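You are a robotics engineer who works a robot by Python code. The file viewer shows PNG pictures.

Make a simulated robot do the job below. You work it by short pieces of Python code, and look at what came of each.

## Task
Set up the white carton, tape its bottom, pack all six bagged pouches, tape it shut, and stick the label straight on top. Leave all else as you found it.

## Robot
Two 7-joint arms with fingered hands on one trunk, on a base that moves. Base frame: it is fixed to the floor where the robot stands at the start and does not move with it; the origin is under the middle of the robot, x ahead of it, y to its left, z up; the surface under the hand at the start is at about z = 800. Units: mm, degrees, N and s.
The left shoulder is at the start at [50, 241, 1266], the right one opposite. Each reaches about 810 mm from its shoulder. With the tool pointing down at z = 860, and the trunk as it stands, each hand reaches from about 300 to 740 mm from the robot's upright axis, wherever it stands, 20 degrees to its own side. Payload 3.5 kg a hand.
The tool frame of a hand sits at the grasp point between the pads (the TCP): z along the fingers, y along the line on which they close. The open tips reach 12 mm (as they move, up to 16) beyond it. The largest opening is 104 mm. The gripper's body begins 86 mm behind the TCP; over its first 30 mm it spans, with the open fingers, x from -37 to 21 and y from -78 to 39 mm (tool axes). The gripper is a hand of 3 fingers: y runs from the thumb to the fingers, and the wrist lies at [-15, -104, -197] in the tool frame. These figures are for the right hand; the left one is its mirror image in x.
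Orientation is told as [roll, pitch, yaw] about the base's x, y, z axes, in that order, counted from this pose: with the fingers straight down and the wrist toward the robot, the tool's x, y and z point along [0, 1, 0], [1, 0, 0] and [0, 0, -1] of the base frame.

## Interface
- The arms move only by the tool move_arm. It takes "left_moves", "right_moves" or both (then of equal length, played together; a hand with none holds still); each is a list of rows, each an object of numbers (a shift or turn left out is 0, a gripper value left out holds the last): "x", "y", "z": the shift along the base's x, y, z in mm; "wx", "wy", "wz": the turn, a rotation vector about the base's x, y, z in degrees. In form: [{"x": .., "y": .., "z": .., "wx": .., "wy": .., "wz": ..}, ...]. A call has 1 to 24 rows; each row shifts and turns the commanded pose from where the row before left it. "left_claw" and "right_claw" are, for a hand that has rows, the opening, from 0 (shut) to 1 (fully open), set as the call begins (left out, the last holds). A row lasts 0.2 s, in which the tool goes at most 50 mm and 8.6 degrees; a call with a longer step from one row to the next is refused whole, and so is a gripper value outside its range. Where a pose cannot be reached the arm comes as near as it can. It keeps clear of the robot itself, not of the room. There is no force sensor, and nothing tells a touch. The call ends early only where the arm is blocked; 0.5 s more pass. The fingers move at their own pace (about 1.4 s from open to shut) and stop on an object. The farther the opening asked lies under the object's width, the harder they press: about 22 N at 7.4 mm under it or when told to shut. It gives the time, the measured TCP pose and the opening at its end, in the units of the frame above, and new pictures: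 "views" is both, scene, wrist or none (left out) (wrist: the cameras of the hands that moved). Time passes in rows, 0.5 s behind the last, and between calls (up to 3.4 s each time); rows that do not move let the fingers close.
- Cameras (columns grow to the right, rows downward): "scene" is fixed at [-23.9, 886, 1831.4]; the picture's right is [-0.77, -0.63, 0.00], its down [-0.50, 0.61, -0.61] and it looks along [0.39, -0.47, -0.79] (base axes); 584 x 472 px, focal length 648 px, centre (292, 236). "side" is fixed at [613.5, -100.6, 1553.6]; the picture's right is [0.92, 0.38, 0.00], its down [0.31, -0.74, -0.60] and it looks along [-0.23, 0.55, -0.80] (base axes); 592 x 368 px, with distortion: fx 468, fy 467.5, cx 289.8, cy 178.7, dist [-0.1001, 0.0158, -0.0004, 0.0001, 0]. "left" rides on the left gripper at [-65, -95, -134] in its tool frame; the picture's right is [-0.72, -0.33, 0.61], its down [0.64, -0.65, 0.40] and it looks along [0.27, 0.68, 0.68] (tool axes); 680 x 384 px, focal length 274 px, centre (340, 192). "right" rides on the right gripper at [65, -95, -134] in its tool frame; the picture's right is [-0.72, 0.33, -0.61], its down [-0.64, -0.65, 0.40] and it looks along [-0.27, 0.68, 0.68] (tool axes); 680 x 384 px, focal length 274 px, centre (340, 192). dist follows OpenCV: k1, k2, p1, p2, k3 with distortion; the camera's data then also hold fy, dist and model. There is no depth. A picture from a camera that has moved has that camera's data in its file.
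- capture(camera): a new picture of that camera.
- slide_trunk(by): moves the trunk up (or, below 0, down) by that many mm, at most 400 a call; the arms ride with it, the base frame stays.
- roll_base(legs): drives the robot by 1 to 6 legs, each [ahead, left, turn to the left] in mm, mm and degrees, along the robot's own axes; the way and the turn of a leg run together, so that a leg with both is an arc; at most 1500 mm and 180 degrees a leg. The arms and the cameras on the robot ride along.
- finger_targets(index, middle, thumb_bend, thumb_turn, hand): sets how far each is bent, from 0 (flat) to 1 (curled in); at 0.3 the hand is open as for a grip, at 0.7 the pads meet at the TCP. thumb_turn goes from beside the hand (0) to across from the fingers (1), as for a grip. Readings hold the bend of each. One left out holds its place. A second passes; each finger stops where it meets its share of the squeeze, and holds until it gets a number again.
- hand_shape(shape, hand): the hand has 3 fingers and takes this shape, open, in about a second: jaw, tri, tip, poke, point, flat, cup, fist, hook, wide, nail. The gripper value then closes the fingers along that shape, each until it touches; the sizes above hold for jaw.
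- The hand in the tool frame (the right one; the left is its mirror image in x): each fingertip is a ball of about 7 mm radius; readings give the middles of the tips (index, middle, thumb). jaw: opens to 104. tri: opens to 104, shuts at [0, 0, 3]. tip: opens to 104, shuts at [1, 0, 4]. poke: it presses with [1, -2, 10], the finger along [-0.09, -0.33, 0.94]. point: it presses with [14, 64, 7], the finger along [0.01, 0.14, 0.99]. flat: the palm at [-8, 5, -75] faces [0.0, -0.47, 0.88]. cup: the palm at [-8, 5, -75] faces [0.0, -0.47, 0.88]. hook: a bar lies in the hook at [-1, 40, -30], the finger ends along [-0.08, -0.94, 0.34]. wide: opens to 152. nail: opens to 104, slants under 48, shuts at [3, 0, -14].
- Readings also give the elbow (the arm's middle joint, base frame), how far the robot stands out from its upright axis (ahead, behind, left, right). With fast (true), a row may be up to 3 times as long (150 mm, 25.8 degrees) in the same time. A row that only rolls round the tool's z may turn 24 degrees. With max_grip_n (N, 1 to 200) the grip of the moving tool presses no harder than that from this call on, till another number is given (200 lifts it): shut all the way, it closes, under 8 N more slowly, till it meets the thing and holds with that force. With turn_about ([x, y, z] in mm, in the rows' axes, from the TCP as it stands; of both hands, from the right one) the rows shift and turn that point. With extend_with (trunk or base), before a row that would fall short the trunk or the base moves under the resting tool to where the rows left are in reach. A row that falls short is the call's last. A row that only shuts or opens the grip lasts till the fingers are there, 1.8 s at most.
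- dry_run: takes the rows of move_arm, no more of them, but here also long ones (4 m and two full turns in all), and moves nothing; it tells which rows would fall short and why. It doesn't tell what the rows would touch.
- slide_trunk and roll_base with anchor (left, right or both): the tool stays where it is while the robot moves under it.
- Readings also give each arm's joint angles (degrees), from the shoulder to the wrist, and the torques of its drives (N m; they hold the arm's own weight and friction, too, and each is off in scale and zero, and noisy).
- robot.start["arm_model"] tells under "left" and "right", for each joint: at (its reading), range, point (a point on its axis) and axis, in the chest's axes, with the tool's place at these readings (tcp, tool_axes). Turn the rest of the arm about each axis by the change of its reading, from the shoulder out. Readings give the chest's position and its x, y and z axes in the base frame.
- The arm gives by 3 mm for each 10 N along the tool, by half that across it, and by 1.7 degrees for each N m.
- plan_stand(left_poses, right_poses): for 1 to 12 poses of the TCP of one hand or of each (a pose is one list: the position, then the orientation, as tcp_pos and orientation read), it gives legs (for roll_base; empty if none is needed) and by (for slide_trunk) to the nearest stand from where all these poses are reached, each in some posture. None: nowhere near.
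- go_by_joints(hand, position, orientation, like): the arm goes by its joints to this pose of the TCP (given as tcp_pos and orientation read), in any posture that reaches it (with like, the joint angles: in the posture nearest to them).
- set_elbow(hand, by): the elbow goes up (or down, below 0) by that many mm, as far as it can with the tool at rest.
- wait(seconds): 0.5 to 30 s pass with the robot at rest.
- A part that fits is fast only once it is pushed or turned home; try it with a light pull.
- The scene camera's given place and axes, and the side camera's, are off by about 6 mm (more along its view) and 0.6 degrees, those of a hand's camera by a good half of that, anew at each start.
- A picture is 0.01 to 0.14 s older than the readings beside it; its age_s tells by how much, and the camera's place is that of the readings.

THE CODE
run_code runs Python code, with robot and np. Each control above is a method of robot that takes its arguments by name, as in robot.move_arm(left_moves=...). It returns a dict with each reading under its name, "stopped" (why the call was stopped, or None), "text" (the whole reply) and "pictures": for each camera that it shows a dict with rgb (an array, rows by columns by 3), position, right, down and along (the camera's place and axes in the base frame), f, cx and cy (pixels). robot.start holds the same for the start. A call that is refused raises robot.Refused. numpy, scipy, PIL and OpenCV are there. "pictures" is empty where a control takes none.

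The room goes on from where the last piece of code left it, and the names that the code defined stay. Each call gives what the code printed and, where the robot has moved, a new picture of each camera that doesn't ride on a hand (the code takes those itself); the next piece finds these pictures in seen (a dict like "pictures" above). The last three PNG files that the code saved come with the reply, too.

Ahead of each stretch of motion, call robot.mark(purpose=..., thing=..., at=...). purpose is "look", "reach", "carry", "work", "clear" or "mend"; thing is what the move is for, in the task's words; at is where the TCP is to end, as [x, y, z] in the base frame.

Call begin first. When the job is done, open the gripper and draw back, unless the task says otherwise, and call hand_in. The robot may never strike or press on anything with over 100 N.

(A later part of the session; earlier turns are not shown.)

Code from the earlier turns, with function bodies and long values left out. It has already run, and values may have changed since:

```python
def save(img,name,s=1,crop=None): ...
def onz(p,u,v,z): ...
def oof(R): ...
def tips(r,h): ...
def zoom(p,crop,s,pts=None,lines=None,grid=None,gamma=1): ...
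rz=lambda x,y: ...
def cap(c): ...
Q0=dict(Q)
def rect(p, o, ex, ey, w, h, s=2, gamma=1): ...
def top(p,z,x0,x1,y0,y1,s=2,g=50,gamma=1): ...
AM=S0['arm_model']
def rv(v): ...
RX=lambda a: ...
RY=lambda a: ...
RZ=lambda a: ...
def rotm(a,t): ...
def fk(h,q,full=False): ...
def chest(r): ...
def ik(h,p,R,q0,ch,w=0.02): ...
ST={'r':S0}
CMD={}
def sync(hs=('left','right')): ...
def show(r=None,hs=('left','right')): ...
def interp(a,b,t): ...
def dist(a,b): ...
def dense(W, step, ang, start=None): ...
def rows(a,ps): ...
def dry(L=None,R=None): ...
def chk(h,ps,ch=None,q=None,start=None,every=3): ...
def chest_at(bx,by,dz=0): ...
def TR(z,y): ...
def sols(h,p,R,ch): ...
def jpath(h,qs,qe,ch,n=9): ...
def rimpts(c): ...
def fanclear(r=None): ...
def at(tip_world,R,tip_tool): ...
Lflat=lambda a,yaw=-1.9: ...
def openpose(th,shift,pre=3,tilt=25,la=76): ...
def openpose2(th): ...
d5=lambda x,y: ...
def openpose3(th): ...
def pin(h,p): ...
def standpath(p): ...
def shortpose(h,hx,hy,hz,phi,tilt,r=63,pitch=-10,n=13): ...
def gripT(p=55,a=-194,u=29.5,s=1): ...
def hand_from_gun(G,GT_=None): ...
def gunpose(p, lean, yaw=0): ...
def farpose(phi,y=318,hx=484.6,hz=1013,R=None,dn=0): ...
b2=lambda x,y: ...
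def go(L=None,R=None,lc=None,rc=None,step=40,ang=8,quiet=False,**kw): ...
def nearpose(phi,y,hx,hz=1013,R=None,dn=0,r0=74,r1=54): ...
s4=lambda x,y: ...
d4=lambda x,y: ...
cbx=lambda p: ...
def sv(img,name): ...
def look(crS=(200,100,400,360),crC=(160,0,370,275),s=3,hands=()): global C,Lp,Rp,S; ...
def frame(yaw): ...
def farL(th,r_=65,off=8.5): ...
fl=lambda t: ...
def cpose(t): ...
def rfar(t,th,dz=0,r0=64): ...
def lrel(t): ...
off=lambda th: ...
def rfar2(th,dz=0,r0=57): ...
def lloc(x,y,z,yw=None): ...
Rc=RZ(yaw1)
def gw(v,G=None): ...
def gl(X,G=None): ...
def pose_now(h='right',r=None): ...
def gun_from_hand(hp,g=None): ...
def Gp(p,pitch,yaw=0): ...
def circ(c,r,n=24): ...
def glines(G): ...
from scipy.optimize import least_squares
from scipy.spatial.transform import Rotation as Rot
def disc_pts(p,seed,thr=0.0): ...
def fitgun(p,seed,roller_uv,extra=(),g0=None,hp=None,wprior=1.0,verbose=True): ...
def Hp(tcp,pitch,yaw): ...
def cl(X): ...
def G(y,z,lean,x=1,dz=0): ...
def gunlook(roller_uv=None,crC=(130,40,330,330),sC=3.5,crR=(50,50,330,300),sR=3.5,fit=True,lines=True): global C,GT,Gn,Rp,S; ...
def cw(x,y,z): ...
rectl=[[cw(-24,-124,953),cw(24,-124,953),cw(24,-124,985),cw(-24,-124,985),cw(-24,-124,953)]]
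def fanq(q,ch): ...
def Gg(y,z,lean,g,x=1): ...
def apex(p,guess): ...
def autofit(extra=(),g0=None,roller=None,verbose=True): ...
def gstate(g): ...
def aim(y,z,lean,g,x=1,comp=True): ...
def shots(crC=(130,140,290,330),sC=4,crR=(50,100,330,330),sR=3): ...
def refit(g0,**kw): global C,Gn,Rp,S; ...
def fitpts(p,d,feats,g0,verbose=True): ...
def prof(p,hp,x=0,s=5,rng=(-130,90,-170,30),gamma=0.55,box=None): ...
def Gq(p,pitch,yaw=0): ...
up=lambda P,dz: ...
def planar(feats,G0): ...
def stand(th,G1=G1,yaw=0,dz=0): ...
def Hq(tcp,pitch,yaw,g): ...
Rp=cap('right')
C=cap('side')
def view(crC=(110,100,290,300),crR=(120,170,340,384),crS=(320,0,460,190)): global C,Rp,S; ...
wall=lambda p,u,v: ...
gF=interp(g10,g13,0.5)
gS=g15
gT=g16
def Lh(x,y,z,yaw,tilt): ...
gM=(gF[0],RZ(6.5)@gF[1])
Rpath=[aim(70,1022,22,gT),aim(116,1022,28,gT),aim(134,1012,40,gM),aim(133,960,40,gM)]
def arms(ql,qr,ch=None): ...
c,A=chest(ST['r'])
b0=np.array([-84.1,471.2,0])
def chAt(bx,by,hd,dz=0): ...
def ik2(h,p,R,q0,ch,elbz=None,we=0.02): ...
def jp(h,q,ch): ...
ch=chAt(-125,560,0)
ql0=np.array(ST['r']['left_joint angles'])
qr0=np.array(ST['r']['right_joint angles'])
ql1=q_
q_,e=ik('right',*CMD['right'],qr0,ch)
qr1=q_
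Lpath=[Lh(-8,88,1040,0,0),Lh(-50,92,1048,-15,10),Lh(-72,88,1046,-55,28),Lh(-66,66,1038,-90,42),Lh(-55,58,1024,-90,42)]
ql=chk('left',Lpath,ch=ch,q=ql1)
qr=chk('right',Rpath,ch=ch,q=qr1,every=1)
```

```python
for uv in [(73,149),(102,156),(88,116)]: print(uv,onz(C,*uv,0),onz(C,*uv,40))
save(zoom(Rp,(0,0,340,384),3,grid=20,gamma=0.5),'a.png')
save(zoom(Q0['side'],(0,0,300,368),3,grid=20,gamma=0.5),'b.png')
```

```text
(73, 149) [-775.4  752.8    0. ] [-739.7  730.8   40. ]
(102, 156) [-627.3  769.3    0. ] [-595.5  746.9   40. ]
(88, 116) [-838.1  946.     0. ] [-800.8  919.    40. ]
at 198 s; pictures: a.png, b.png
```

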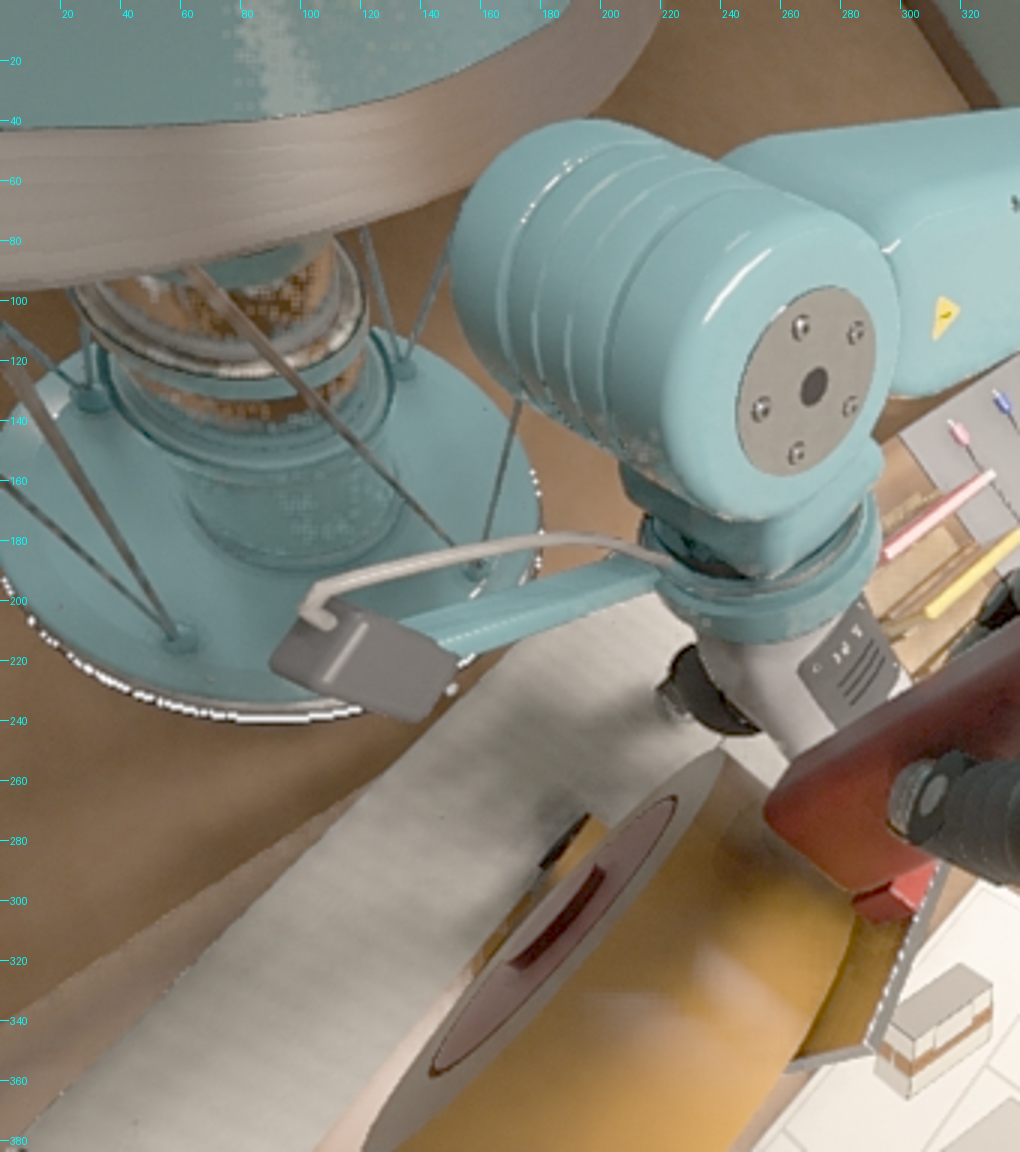

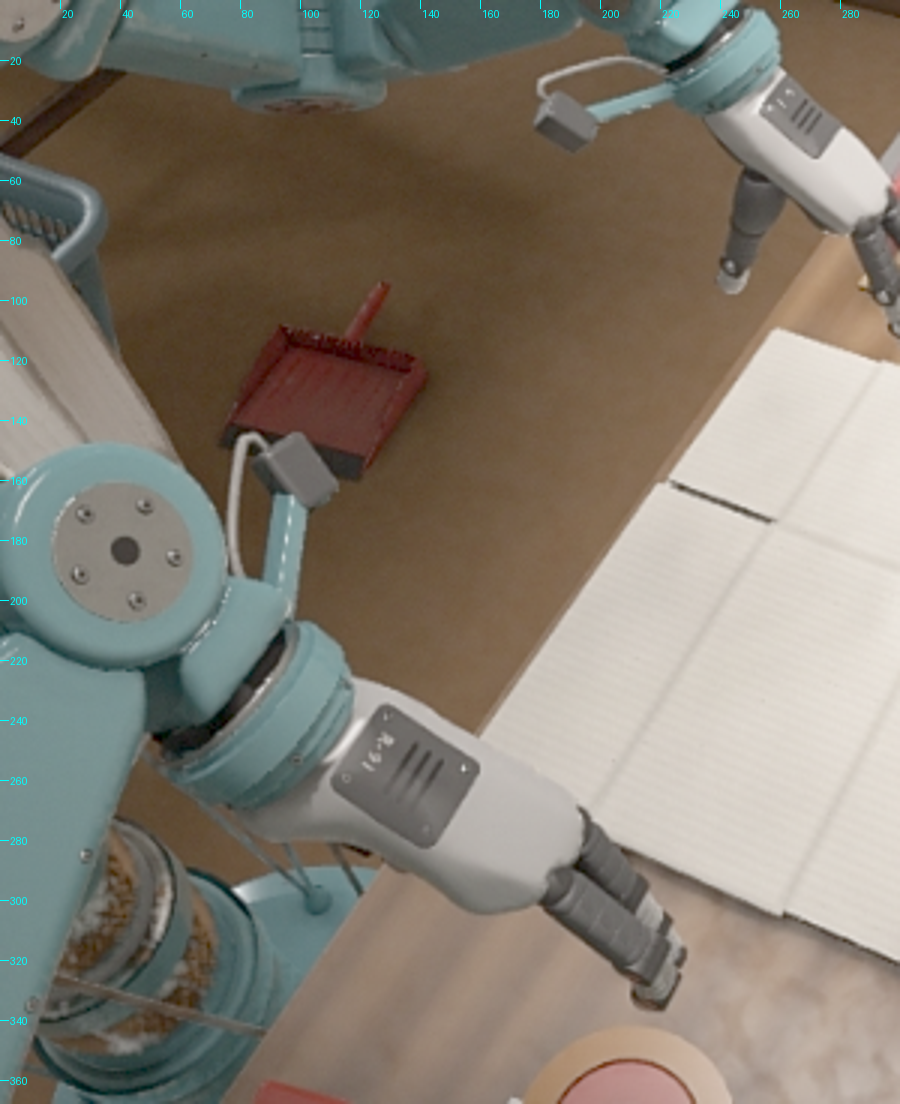

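```python
import inspect
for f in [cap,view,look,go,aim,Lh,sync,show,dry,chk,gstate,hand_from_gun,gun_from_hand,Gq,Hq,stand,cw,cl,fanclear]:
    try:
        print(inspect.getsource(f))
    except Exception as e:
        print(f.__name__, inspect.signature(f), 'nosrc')
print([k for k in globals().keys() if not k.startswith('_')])
```

```text
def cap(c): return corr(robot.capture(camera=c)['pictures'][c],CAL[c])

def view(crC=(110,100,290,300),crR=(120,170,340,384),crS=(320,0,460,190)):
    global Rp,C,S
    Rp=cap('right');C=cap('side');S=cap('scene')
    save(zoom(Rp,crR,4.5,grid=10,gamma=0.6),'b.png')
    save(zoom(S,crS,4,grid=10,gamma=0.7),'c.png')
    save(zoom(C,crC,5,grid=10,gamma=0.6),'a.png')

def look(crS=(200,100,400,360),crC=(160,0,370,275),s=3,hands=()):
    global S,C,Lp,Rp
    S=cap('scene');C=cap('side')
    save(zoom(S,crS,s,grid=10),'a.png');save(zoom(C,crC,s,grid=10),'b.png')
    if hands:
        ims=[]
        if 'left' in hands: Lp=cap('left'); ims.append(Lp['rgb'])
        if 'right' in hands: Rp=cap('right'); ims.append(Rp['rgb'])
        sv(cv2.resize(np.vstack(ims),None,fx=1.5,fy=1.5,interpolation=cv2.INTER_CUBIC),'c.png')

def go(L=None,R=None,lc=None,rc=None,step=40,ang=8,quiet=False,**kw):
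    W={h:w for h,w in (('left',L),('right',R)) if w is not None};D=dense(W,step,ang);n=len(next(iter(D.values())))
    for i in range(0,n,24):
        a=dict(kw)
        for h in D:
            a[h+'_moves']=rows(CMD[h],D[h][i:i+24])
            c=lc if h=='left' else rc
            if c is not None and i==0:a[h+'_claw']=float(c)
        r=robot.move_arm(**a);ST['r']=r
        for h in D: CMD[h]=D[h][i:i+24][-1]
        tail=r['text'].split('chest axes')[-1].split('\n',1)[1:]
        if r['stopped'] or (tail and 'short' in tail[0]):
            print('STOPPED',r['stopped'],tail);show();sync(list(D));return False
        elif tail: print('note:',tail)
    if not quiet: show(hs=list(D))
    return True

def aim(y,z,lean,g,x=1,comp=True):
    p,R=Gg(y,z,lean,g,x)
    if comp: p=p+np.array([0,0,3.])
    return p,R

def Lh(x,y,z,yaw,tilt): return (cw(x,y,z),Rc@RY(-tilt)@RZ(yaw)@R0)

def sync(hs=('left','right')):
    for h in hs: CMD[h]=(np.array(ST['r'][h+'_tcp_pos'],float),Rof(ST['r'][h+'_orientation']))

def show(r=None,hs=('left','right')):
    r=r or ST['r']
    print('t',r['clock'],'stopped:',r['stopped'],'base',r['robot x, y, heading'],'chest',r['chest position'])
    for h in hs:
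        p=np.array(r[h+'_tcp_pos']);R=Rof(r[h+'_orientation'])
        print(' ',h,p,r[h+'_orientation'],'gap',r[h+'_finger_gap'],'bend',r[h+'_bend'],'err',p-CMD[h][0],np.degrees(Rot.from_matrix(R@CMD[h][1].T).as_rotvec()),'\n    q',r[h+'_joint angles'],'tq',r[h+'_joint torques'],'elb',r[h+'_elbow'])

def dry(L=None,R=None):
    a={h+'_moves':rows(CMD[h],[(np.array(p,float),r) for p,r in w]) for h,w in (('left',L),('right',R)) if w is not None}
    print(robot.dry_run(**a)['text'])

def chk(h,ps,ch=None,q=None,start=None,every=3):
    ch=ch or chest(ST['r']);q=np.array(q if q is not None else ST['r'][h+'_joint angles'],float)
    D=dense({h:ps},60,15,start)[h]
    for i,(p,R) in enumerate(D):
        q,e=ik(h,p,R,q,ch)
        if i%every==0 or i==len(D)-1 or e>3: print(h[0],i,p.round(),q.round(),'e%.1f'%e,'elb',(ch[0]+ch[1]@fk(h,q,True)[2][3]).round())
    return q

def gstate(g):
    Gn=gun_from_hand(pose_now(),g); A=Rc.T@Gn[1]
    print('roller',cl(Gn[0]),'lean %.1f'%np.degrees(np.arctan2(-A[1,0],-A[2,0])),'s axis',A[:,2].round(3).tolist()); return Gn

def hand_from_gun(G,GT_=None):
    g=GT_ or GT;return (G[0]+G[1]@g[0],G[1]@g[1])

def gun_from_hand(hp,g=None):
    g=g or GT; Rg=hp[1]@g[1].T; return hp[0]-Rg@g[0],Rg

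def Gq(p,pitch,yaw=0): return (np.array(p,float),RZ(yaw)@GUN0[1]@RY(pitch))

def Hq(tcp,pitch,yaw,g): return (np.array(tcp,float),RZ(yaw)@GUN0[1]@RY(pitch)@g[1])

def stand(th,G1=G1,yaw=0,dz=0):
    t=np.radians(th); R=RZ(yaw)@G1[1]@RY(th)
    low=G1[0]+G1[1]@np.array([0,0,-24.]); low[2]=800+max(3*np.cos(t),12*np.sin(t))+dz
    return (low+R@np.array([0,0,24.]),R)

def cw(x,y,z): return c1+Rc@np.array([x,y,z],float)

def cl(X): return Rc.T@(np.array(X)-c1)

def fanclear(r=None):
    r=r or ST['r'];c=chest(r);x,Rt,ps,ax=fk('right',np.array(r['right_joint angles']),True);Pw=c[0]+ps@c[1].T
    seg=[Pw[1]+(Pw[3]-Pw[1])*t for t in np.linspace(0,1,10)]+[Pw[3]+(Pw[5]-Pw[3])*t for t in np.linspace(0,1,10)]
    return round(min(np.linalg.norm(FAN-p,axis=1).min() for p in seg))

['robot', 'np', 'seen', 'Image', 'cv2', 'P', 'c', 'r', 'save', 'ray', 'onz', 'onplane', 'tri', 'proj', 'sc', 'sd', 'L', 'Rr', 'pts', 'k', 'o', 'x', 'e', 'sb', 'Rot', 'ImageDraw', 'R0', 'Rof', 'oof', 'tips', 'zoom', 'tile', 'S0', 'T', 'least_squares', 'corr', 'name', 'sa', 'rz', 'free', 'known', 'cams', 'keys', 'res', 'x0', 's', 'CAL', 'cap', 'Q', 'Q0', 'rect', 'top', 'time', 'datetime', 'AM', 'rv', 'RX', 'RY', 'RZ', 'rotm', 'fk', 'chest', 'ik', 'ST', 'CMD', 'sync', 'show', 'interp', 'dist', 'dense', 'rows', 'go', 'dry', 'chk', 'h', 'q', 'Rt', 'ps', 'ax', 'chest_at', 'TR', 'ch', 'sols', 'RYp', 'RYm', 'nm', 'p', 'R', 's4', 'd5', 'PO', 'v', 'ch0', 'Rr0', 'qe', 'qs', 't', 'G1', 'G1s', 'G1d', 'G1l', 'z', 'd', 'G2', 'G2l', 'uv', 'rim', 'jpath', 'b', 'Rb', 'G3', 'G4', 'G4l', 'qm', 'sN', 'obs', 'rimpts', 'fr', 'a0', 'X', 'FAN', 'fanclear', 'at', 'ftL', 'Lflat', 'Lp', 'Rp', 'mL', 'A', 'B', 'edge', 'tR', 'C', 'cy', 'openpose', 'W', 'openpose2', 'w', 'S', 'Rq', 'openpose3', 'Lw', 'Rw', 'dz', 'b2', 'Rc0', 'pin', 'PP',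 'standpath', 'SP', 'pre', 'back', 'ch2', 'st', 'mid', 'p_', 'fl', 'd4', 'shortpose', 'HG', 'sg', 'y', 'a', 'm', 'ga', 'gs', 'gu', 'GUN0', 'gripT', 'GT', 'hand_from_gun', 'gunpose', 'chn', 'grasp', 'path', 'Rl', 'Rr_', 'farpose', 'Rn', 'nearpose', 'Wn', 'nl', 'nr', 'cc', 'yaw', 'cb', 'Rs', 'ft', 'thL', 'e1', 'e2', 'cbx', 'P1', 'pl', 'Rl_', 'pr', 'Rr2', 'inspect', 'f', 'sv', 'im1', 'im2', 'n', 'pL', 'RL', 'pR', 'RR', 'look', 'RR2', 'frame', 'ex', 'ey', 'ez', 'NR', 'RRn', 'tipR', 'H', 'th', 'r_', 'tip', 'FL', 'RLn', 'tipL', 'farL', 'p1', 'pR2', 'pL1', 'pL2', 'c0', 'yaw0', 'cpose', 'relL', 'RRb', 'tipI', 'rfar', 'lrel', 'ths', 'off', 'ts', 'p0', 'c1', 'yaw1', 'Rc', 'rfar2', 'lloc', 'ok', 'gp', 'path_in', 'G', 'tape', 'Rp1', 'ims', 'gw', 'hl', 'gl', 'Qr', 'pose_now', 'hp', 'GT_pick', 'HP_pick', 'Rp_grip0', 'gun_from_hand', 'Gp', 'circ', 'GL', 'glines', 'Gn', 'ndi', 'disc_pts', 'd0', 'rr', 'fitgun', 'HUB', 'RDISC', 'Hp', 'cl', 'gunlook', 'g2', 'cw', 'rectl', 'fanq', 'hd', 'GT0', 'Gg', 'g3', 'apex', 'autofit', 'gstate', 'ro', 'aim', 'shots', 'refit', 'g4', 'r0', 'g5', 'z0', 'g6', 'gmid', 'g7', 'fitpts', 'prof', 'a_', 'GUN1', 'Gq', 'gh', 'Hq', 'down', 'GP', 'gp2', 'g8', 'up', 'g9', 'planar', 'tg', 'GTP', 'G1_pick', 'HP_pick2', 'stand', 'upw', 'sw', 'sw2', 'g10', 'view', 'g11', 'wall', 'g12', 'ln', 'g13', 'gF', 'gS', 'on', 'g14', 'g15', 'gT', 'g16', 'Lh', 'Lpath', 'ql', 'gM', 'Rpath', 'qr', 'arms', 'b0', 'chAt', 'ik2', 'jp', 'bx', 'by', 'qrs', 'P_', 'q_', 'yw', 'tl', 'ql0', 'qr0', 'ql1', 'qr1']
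at 198 s; pictures: none, as the robot has not moved
```

```python
show()
for nm in ['Lpath','Rpath']:
    print(nm)
    for p,R in globals()[nm]: print('  ',cl(p).round(1),np.round(oof(R),1))
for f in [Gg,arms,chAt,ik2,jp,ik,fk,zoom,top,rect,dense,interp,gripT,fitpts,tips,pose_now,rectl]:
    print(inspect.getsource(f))
print(gF,gT,gM,gS)
look(hands=('left','right'))
```

```text
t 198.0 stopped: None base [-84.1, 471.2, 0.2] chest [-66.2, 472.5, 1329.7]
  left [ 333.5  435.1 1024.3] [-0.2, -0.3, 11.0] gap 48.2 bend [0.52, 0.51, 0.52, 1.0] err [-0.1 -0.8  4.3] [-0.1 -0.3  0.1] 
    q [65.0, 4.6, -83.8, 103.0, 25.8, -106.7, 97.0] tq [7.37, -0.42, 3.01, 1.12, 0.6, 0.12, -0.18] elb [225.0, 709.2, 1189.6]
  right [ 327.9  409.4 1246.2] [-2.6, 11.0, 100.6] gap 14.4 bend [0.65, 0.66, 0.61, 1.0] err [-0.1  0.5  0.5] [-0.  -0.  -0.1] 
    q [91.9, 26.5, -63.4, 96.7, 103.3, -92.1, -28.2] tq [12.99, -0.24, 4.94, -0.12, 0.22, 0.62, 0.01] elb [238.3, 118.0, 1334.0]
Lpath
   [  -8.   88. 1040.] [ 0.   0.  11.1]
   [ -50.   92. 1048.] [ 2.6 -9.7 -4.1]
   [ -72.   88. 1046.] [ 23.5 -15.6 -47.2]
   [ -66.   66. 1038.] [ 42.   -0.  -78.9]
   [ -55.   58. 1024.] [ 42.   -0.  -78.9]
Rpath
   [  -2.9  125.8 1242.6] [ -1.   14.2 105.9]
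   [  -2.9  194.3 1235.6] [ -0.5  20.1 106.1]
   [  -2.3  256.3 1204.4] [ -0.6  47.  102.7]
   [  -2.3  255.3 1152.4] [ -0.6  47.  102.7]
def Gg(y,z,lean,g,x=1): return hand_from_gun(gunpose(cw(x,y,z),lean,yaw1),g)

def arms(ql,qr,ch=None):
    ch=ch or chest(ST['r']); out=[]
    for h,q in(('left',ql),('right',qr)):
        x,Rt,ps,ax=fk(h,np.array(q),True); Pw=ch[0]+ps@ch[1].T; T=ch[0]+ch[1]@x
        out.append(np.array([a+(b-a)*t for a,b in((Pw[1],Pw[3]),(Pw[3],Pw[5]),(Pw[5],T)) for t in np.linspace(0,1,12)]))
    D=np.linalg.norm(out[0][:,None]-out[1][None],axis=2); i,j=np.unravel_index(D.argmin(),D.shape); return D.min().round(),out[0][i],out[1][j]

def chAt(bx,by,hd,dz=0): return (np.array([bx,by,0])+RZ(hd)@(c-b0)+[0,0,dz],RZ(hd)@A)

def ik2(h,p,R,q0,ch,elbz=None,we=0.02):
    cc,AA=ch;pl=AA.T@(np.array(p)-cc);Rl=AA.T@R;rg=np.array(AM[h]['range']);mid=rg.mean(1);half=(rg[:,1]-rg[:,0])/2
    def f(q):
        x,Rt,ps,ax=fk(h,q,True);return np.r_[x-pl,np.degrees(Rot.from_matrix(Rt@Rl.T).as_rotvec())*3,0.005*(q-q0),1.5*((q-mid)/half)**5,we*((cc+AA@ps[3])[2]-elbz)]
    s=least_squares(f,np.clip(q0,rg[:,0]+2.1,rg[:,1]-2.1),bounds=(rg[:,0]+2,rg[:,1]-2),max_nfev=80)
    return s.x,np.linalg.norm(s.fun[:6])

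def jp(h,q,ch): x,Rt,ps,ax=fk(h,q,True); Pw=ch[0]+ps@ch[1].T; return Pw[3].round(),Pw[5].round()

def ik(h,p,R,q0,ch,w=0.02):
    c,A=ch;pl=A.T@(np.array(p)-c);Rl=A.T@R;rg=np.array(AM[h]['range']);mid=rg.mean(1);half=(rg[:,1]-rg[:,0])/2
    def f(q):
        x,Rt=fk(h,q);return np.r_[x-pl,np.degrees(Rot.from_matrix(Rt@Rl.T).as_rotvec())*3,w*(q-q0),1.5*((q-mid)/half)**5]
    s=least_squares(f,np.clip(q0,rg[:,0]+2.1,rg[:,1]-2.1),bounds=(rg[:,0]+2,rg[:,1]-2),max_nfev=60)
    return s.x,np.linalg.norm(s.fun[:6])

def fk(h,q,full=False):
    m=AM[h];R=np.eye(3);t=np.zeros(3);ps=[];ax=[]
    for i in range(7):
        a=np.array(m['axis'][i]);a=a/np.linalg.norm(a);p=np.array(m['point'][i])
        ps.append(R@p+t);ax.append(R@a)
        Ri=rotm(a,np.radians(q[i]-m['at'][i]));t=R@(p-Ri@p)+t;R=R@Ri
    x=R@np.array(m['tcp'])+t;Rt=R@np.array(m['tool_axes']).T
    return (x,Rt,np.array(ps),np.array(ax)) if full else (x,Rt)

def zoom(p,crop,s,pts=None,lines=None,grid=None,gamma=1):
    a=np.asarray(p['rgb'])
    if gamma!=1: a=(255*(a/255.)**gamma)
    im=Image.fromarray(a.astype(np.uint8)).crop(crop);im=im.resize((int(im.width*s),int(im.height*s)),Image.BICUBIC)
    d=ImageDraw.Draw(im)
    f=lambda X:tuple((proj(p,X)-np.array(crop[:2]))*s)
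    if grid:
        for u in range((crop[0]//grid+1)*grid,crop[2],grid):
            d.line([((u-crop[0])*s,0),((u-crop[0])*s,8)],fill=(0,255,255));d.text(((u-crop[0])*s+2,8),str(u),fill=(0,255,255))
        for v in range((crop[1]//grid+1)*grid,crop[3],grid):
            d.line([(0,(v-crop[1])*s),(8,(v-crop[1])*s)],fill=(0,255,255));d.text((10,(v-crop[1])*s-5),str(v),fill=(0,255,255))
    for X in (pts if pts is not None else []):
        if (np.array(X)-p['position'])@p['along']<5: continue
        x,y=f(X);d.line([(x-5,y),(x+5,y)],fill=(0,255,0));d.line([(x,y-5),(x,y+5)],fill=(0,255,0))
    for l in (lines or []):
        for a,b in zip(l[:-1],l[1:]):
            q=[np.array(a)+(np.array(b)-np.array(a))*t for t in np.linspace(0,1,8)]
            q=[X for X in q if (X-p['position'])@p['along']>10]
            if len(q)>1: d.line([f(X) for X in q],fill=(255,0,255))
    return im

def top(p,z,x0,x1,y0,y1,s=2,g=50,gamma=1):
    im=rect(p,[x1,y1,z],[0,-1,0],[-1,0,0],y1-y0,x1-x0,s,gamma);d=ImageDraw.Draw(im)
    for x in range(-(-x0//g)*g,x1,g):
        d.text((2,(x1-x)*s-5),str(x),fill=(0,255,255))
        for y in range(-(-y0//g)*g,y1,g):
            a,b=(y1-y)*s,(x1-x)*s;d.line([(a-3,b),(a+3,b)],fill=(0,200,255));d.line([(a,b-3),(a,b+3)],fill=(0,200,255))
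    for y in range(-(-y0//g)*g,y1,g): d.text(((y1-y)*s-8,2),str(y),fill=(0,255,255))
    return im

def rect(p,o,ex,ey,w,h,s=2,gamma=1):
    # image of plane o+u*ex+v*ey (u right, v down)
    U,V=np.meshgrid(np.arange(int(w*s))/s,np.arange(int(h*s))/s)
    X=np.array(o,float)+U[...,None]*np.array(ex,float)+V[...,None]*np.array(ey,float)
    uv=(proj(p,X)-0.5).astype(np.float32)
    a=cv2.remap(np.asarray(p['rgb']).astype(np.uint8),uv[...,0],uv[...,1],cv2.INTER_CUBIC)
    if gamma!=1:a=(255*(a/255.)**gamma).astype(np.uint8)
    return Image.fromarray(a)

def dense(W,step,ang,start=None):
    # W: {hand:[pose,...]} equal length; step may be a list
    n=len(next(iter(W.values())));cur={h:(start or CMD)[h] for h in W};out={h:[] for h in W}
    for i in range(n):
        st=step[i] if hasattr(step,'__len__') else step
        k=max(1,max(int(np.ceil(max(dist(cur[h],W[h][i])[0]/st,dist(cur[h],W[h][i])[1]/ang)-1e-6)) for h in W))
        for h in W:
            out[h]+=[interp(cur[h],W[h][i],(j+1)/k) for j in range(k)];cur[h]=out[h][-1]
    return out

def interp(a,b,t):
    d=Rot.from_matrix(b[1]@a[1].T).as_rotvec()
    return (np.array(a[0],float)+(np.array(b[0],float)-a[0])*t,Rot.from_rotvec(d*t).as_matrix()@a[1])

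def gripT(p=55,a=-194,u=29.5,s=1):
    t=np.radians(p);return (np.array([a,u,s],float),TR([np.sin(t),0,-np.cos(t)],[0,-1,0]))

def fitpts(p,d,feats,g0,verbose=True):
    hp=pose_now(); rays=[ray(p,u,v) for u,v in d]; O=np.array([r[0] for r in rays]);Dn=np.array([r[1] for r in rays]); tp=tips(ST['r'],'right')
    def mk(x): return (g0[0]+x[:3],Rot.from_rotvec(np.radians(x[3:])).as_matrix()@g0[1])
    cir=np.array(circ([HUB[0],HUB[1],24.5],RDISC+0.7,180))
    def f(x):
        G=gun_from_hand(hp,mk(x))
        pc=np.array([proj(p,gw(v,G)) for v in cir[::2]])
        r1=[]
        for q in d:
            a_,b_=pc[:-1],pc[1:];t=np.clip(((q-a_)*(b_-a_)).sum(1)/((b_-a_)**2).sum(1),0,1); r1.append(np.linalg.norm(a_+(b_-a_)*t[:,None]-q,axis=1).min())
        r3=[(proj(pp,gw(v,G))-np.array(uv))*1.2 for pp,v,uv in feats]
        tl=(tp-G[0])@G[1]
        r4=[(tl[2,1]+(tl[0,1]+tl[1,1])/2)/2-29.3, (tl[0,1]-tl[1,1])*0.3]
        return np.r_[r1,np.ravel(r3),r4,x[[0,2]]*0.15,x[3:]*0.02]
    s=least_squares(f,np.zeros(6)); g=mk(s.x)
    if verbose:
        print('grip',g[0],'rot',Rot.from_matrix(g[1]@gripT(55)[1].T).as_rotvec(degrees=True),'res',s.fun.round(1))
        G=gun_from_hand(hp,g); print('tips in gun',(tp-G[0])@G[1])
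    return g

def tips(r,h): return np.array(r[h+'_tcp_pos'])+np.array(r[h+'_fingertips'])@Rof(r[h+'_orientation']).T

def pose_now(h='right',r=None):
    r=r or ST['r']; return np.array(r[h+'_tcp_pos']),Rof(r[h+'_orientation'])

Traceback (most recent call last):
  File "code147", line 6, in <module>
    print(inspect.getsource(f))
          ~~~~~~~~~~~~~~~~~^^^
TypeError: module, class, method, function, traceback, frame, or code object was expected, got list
at 198 s; pictures: none, as the robot has not moved
```

```python
for nm in ['gF','gT','gM','gS']:
    g=globals()[nm]; print(nm,g[0].round(1),Rot.from_matrix(g[1]@gripT(88)[1].T).as_rotvec(degrees=True).round(1))
gstate(gT)
look(crS=(200,60,440,360),hands=('left','right'))
```

```text
gF [-223.7   28.1    3.3] [-1.1 -0.3  0.6]
gT [-222.7   29.7    3.9] [-4.7  0.5 -7.8]
gM [-223.7   28.1    3.3] [-1.1 -0.4  7.1]
gS [-223.    27.9    3.7] [ 0.9  0.8 -9.6]
roller [   4.4   16.  1025.9] lean 18.8 s axis [-0.996, 0.088, -0.022]
at 198 s; pictures: a.png, b.png, c.png
```

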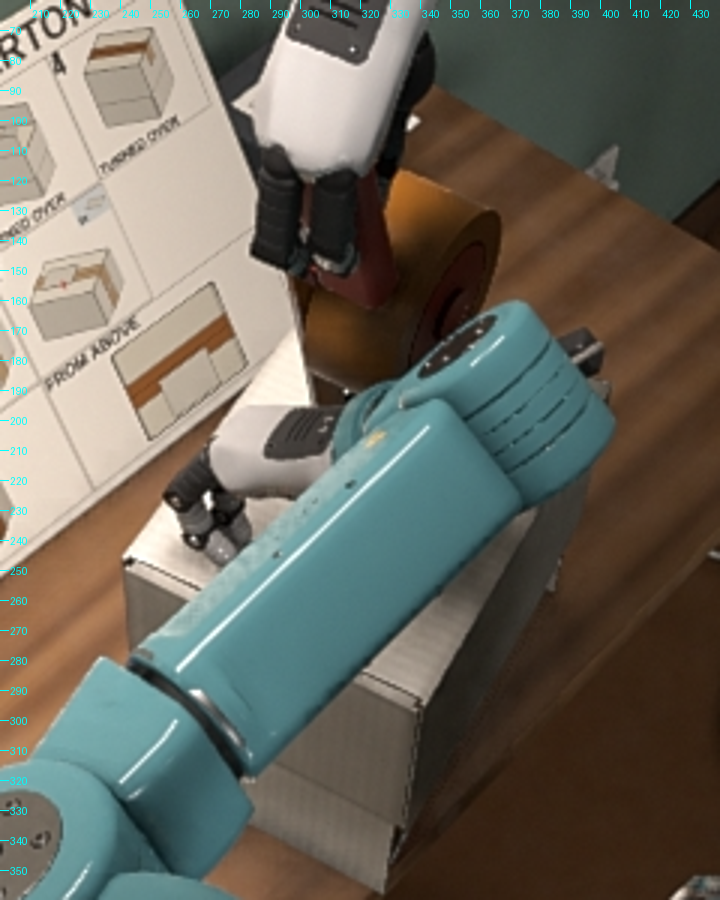

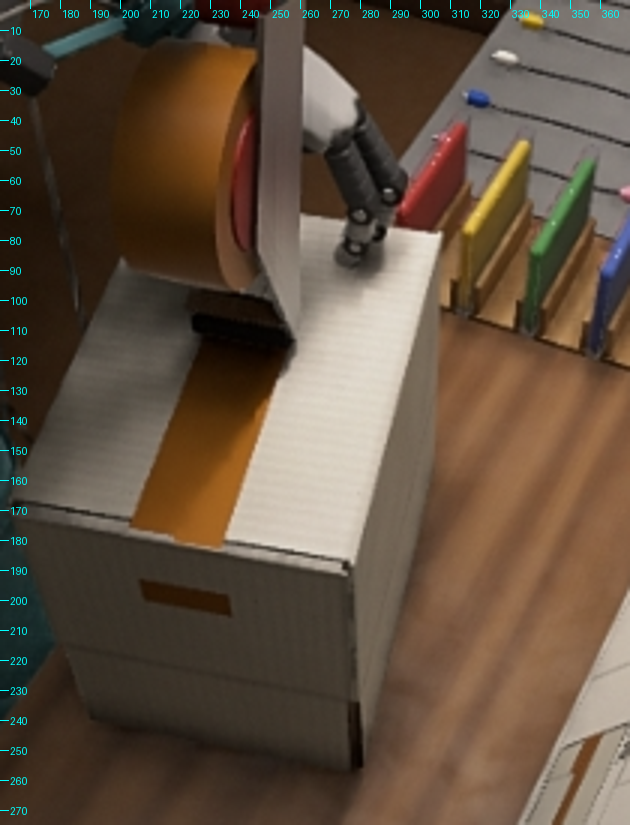

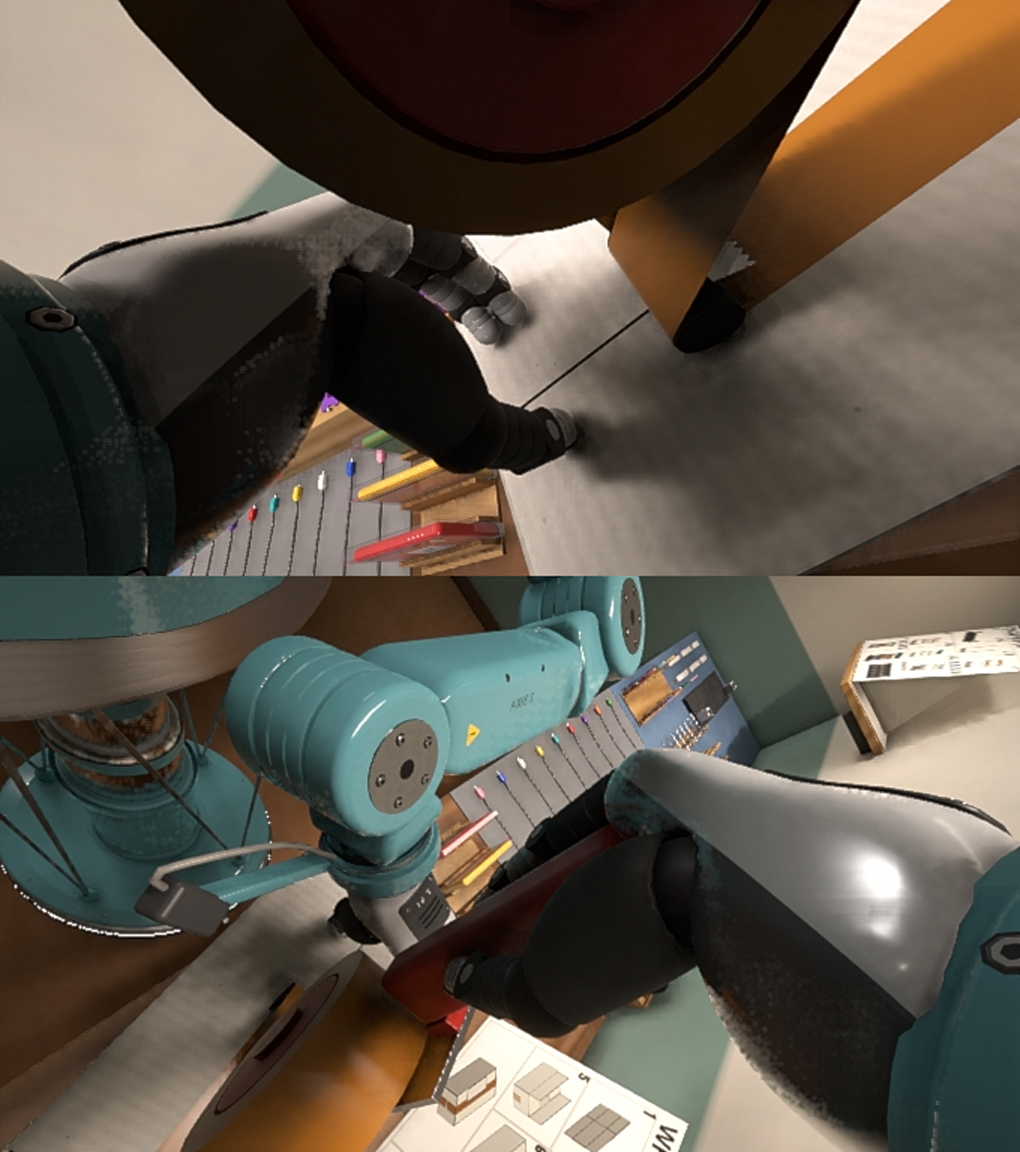

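```python
robot.mark(purpose="work",thing="bottom tape",at=[328,409,1246])
r=robot.roll_base(legs=[[-41,89,0]],anchor="both"); ST['r']=r
show(); print(r['text'][-300:])
gstate(gT)
look(crS=(200,60,440,360),hands=('left','right'))
```

```text
t 200.6 stopped: None base [-121.7, 558.8, 0.1] chest [-107.0, 560.3, 1329.8]
  left [ 331.6  435.1 1024.8] [-0.2, -0.3, 11.1] gap 48.2 bend [0.51, 0.51, 0.52, 1.0] err [-2.  -0.8  4.8] [-0.1 -0.3  0.2] 
    q [67.9, -13.2, -83.2, 74.2, 25.7, -97.1, 91.7] tq [7.91, -1.18, 2.93, 1.53, 0.52, -0.14, -0.13] elb [173.4, 704.5, 1210.8]
  right [ 326.2  409.7 1245.9] [-2.5, 10.7, 100.9] gap 14.4 bend [0.65, 0.65, 0.61, 1.0] err [-1.8  0.8  0.2] [0.2 0.1 0.2] 
    q [90.0, 35.3, -60.2, 89.4, 105.0, -97.8, -43.2] tq [13.57, -0.18, 4.31, -0.25, 0.16, 0.24, 0.02] elb [175.0, 166.1, 1329.0]
.02]
right_elbow: [175.0, 166.1, 1329.0]
trunk travel left (down, up): [-424.0, 330.0]
robot x, y, heading: [-121.7, 558.8, 0.1]
stands out: [522.0, 240.0, 304.0, 471.0]
chest position: [-107.0, 560.3, 1329.8]
chest axes: [[0.9988, 0.0045, -0.0494], [-0.0045, 1.0, -0.0002], [0.0494, 0.0004, 0.9988]]
roller [   2.6   17.8 1025.3] lean 18.5 s axis [-0.996, 0.083, -0.02]
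at 201 s; pictures: scene, side, a.png, b.png, c.png
```

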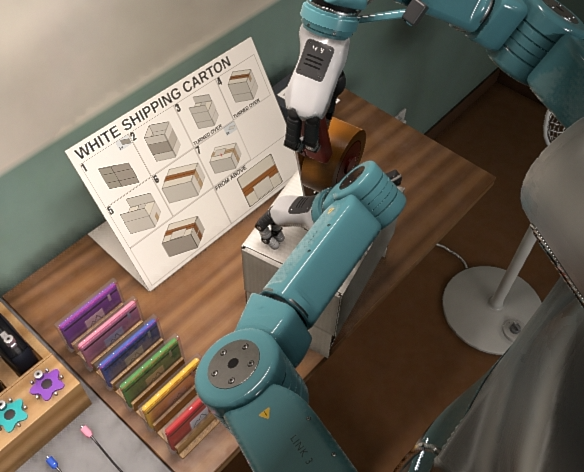

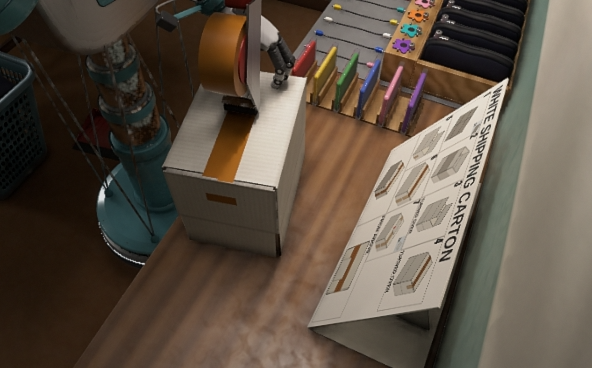

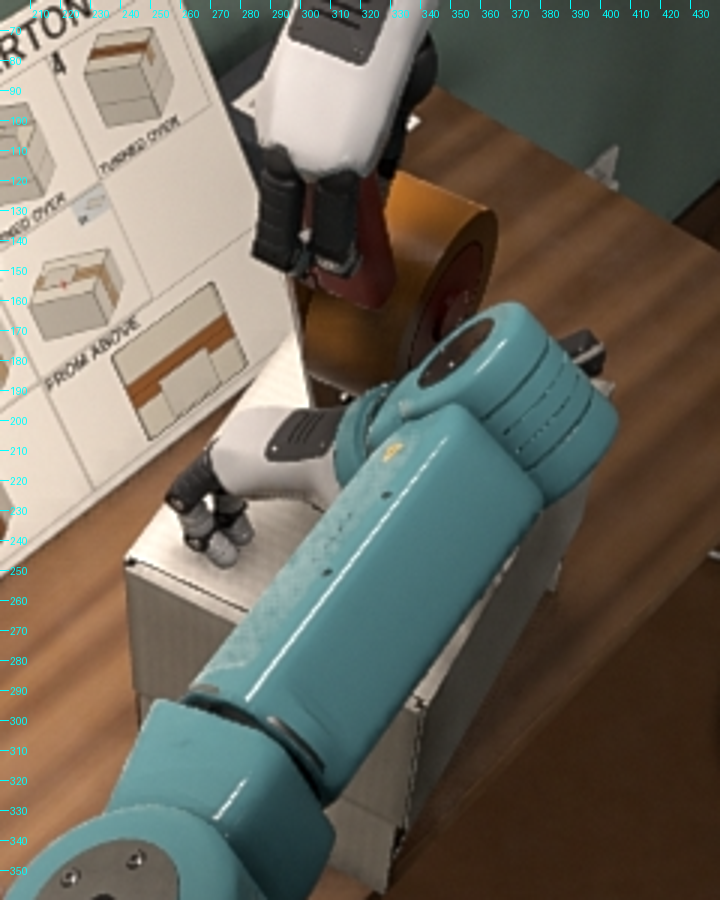

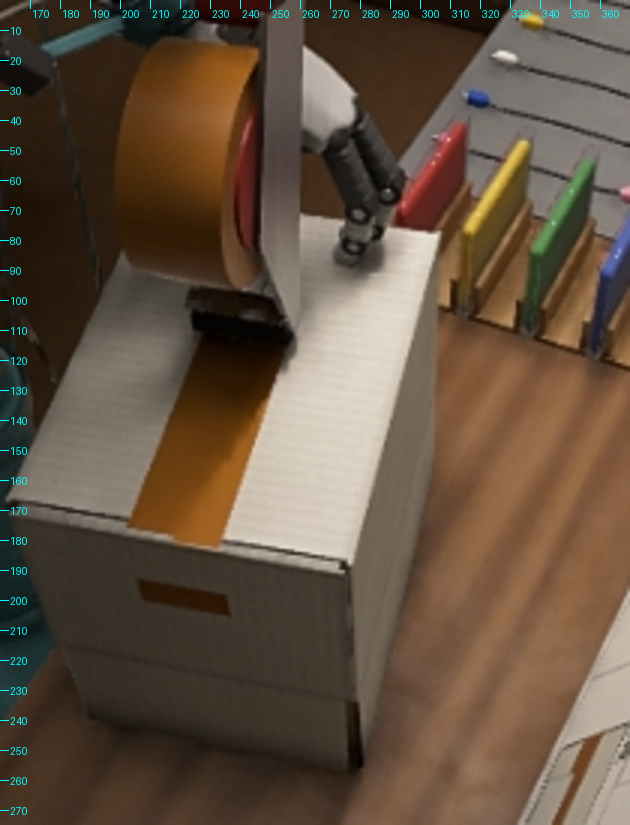

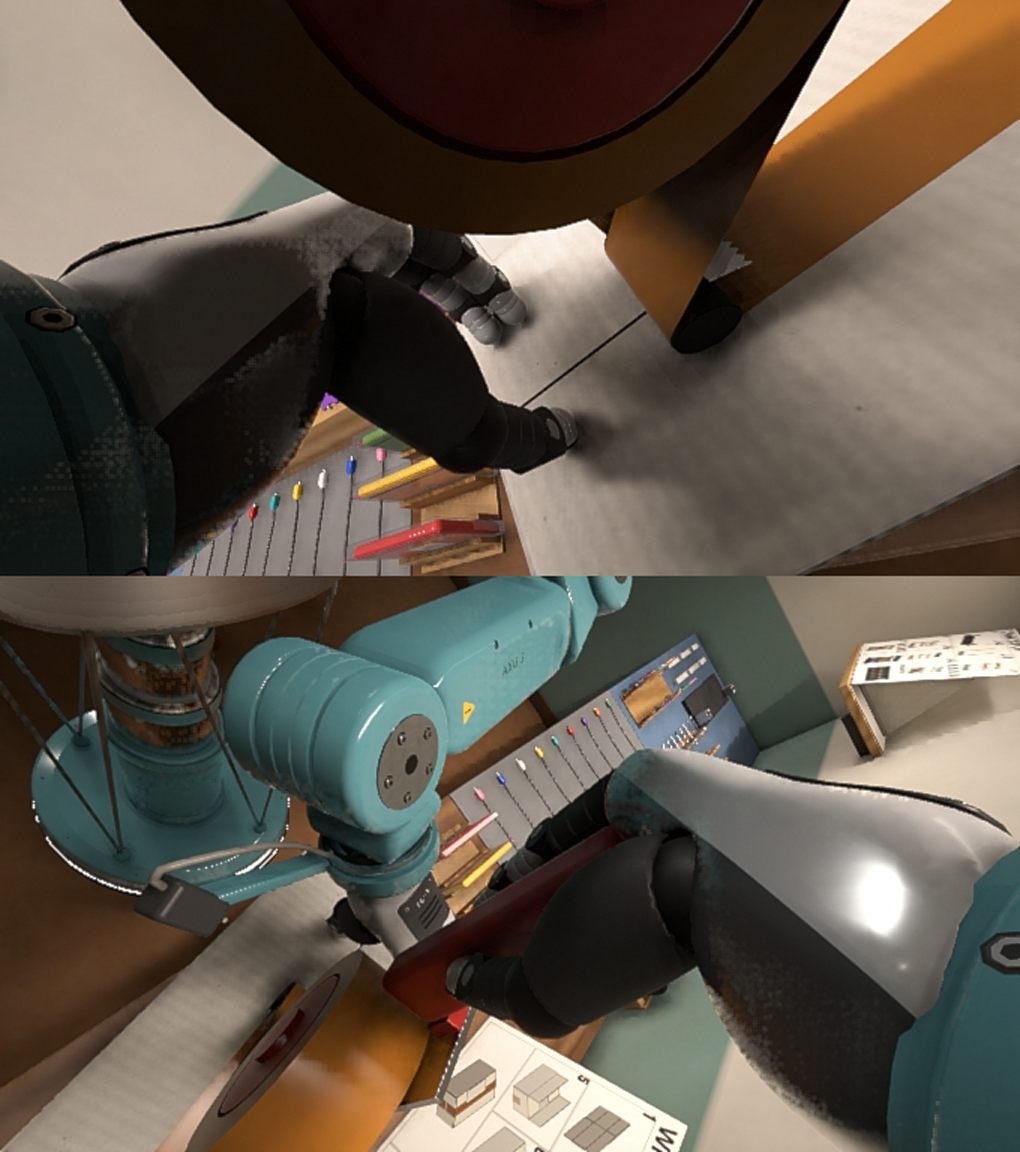

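```python
sync(); CMD['right']=(CMD['right'][0]-[0,0,0.5],CMD['right'][1])
ql=chk('left',Lpath,every=2); qr=chk('right',Rpath,every=2)
print(arms(ql,qr)); print(arms(ql,ST['r']['right_joint angles']))
for P_ in Rpath:
    qr=ik('right',*P_,np.array(ST['r']['right_joint angles']),chest(ST['r']))[0]; print(arms(ql,qr))
dry(L=Lpath); dry(R=Rpath)
for P_ in Rpath:
    for g in (gT,gM,gF):
        G=gun_from_hand(P_,g);A_=Rc.T@G[1]; print(cl(G[0]).round(1),'%.1f'%np.degrees(np.arctan2(-A_[1,0],-A_[2,0])),end=' | ')
    print()
```

```text
l 0 [ 315.  436. 1040.] [ 75. -12. -90.  79.  36. -98.  99.] e0.0 elb [ 187.  709. 1242.]
l 2 [ 273.  431. 1048.] [  83.  -11. -102.   96.   35.  -96.  104.] e0.0 elb [ 197.  717. 1272.]
l 4 [ 259.  426. 1047.] [  83.   -8. -107.  104.   23.  -90.   86.] e0.0 elb [ 201.  731. 1270.]
l 6 [ 256.  416. 1043.] [  80.   -5. -106.  107.   16.  -81.   60.] e0.0 elb [ 200.  746. 1254.]
l 8 [ 263.  403. 1038.] [  78.   -5. -104.  103.   18.  -72.   31.] e0.0 elb [ 198.  747. 1244.]
l 9 [ 275.  397. 1024.] [  73.   -5. -102.   99.   15.  -70.   26.] e0.0 elb [ 190.  748. 1221.]
r 0 [ 320.  442. 1244.] [ 96.  33. -70.  90. 109. -93. -42.] e0.0 elb [ 182.  181. 1355.]
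r 2 [ 306.  507. 1239.] [104.  22. -82.  87. 112. -87. -38.] e0.0 elb [ 198.  233. 1390.]
r 4 [ 294.  571. 1220.] [112.   3. -94.  77. 111. -88. -30.] e0.0 elb [ 201.  336. 1426.]
r 6 [ 289.  601. 1152.] [ 107.  -12. -103.   67.  105.  -90.  -26.] e0.0 elb [ 195.  412. 1395.]
(np.float64(121.0), array([ 170.4,  649.2, 1206.2]), array([ 287.7,  621. , 1210. ]))
(np.float64(190.0), array([ 199.3,  440.3, 1109.4]), array([ 328.1,  410.2, 1246.4]))
(np.float64(175.0), array([ 174.1,  454.7, 1137.9]), array([ 313. ,  473.6, 1242.6]))
(np.float64(153.0), array([ 155.8,  575.1, 1195.2]), array([ 299.8,  540.8, 1235.6]))
(np.float64(125.0), array([ 165.6,  624.5, 1202.5]), array([ 288.4,  601.7, 1204.4]))
(np.float64(121.0), array([ 170.4,  649.2, 1206.2]), array([ 287.7,  621. , 1210. ]))
every row is in reach
left fingertips at the last pose, as now bent (base frame): [[280.0, 367.0, 1017.0], [292.0, 368.0, 1029.0], [271.0, 427.0, 1021.0]]
every row is in reach
right fingertips at the last pose, as now bent (base frame): [[284.0, 605.0, 1140.0], [299.0, 609.0, 1141.0], [293.0, 587.0, 1164.0]]
[   1.   70. 1025.] 22.0 | [  -1.2  126.1 1017.1] 7.1 | [   0.4  100.6 1018.6] 13.6 | 
[   1.  116. 1025.] 28.0 | [  -1.2  171.  1011.3] 13.1 | [   0.4  145.8 1015.4] 19.6 | 
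[  -0.4   91.1 1052.1] 54.8 | [   1.  134. 1015.] 40.0 | [   1.   113.3 1030.1] 46.5 | 
[  -0.4   90.1 1000.1] 54.8 | [  1. 133. 963.] 40.0 | [  1.  112.3 978.1] 46.5 |
at 201 s; pictures: scene, side
```

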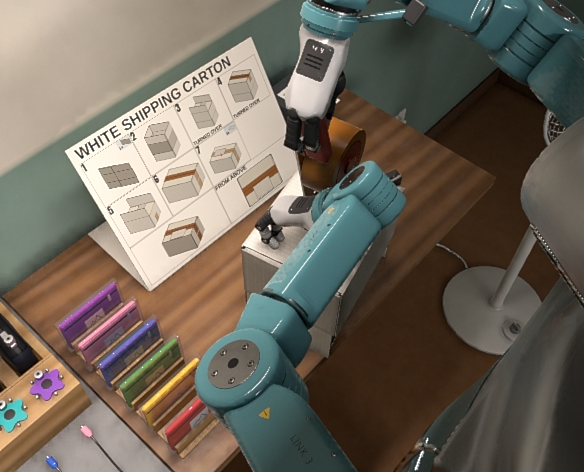

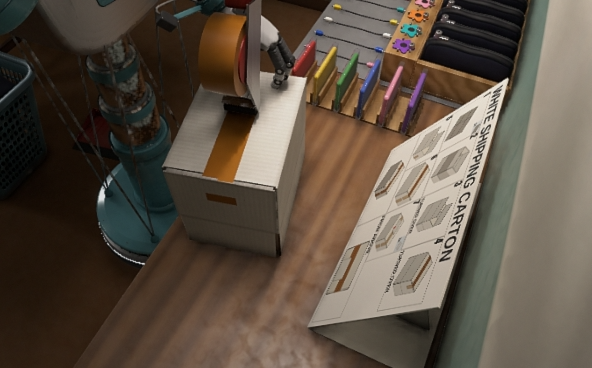

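```python
robot.mark(purpose="reach",thing="carton",at=Lpath[-1][0].round().tolist())
go(L=Lpath[:4],lc=0.46,step=25)
print([cl(t).round(1) for t in tips(ST['r'],'left')])
look(crS=(200,60,440,360),hands=('left','right'))
```

```text
t 204.1 stopped: None base [-121.7, 558.8, 0.1] chest [-107.1, 559.6, 1329.7]
  left [ 263.6  403.2 1038.2] [42.0, 0.1, -78.8] gap 69.6 bend [0.44, 0.44, 0.43, 0.99] err [1.1 0.4 0.2] [0.1 0.  0.1] 
    q [63.1, -3.1, -92.1, 102.9, 10.8, -76.0, 14.9] tq [10.81, -2.28, 6.05, 2.93, -0.63, 0.19, 0.03] elb [173.4, 756.0, 1179.6]
[array([ -66.8,   25.4, 1030.9]), array([ -53.4,   24.3, 1042.6]), array([ -62.7,  108.9, 1035.8])]
at 204 s; pictures: scene, side, a.png, b.png, c.png
```

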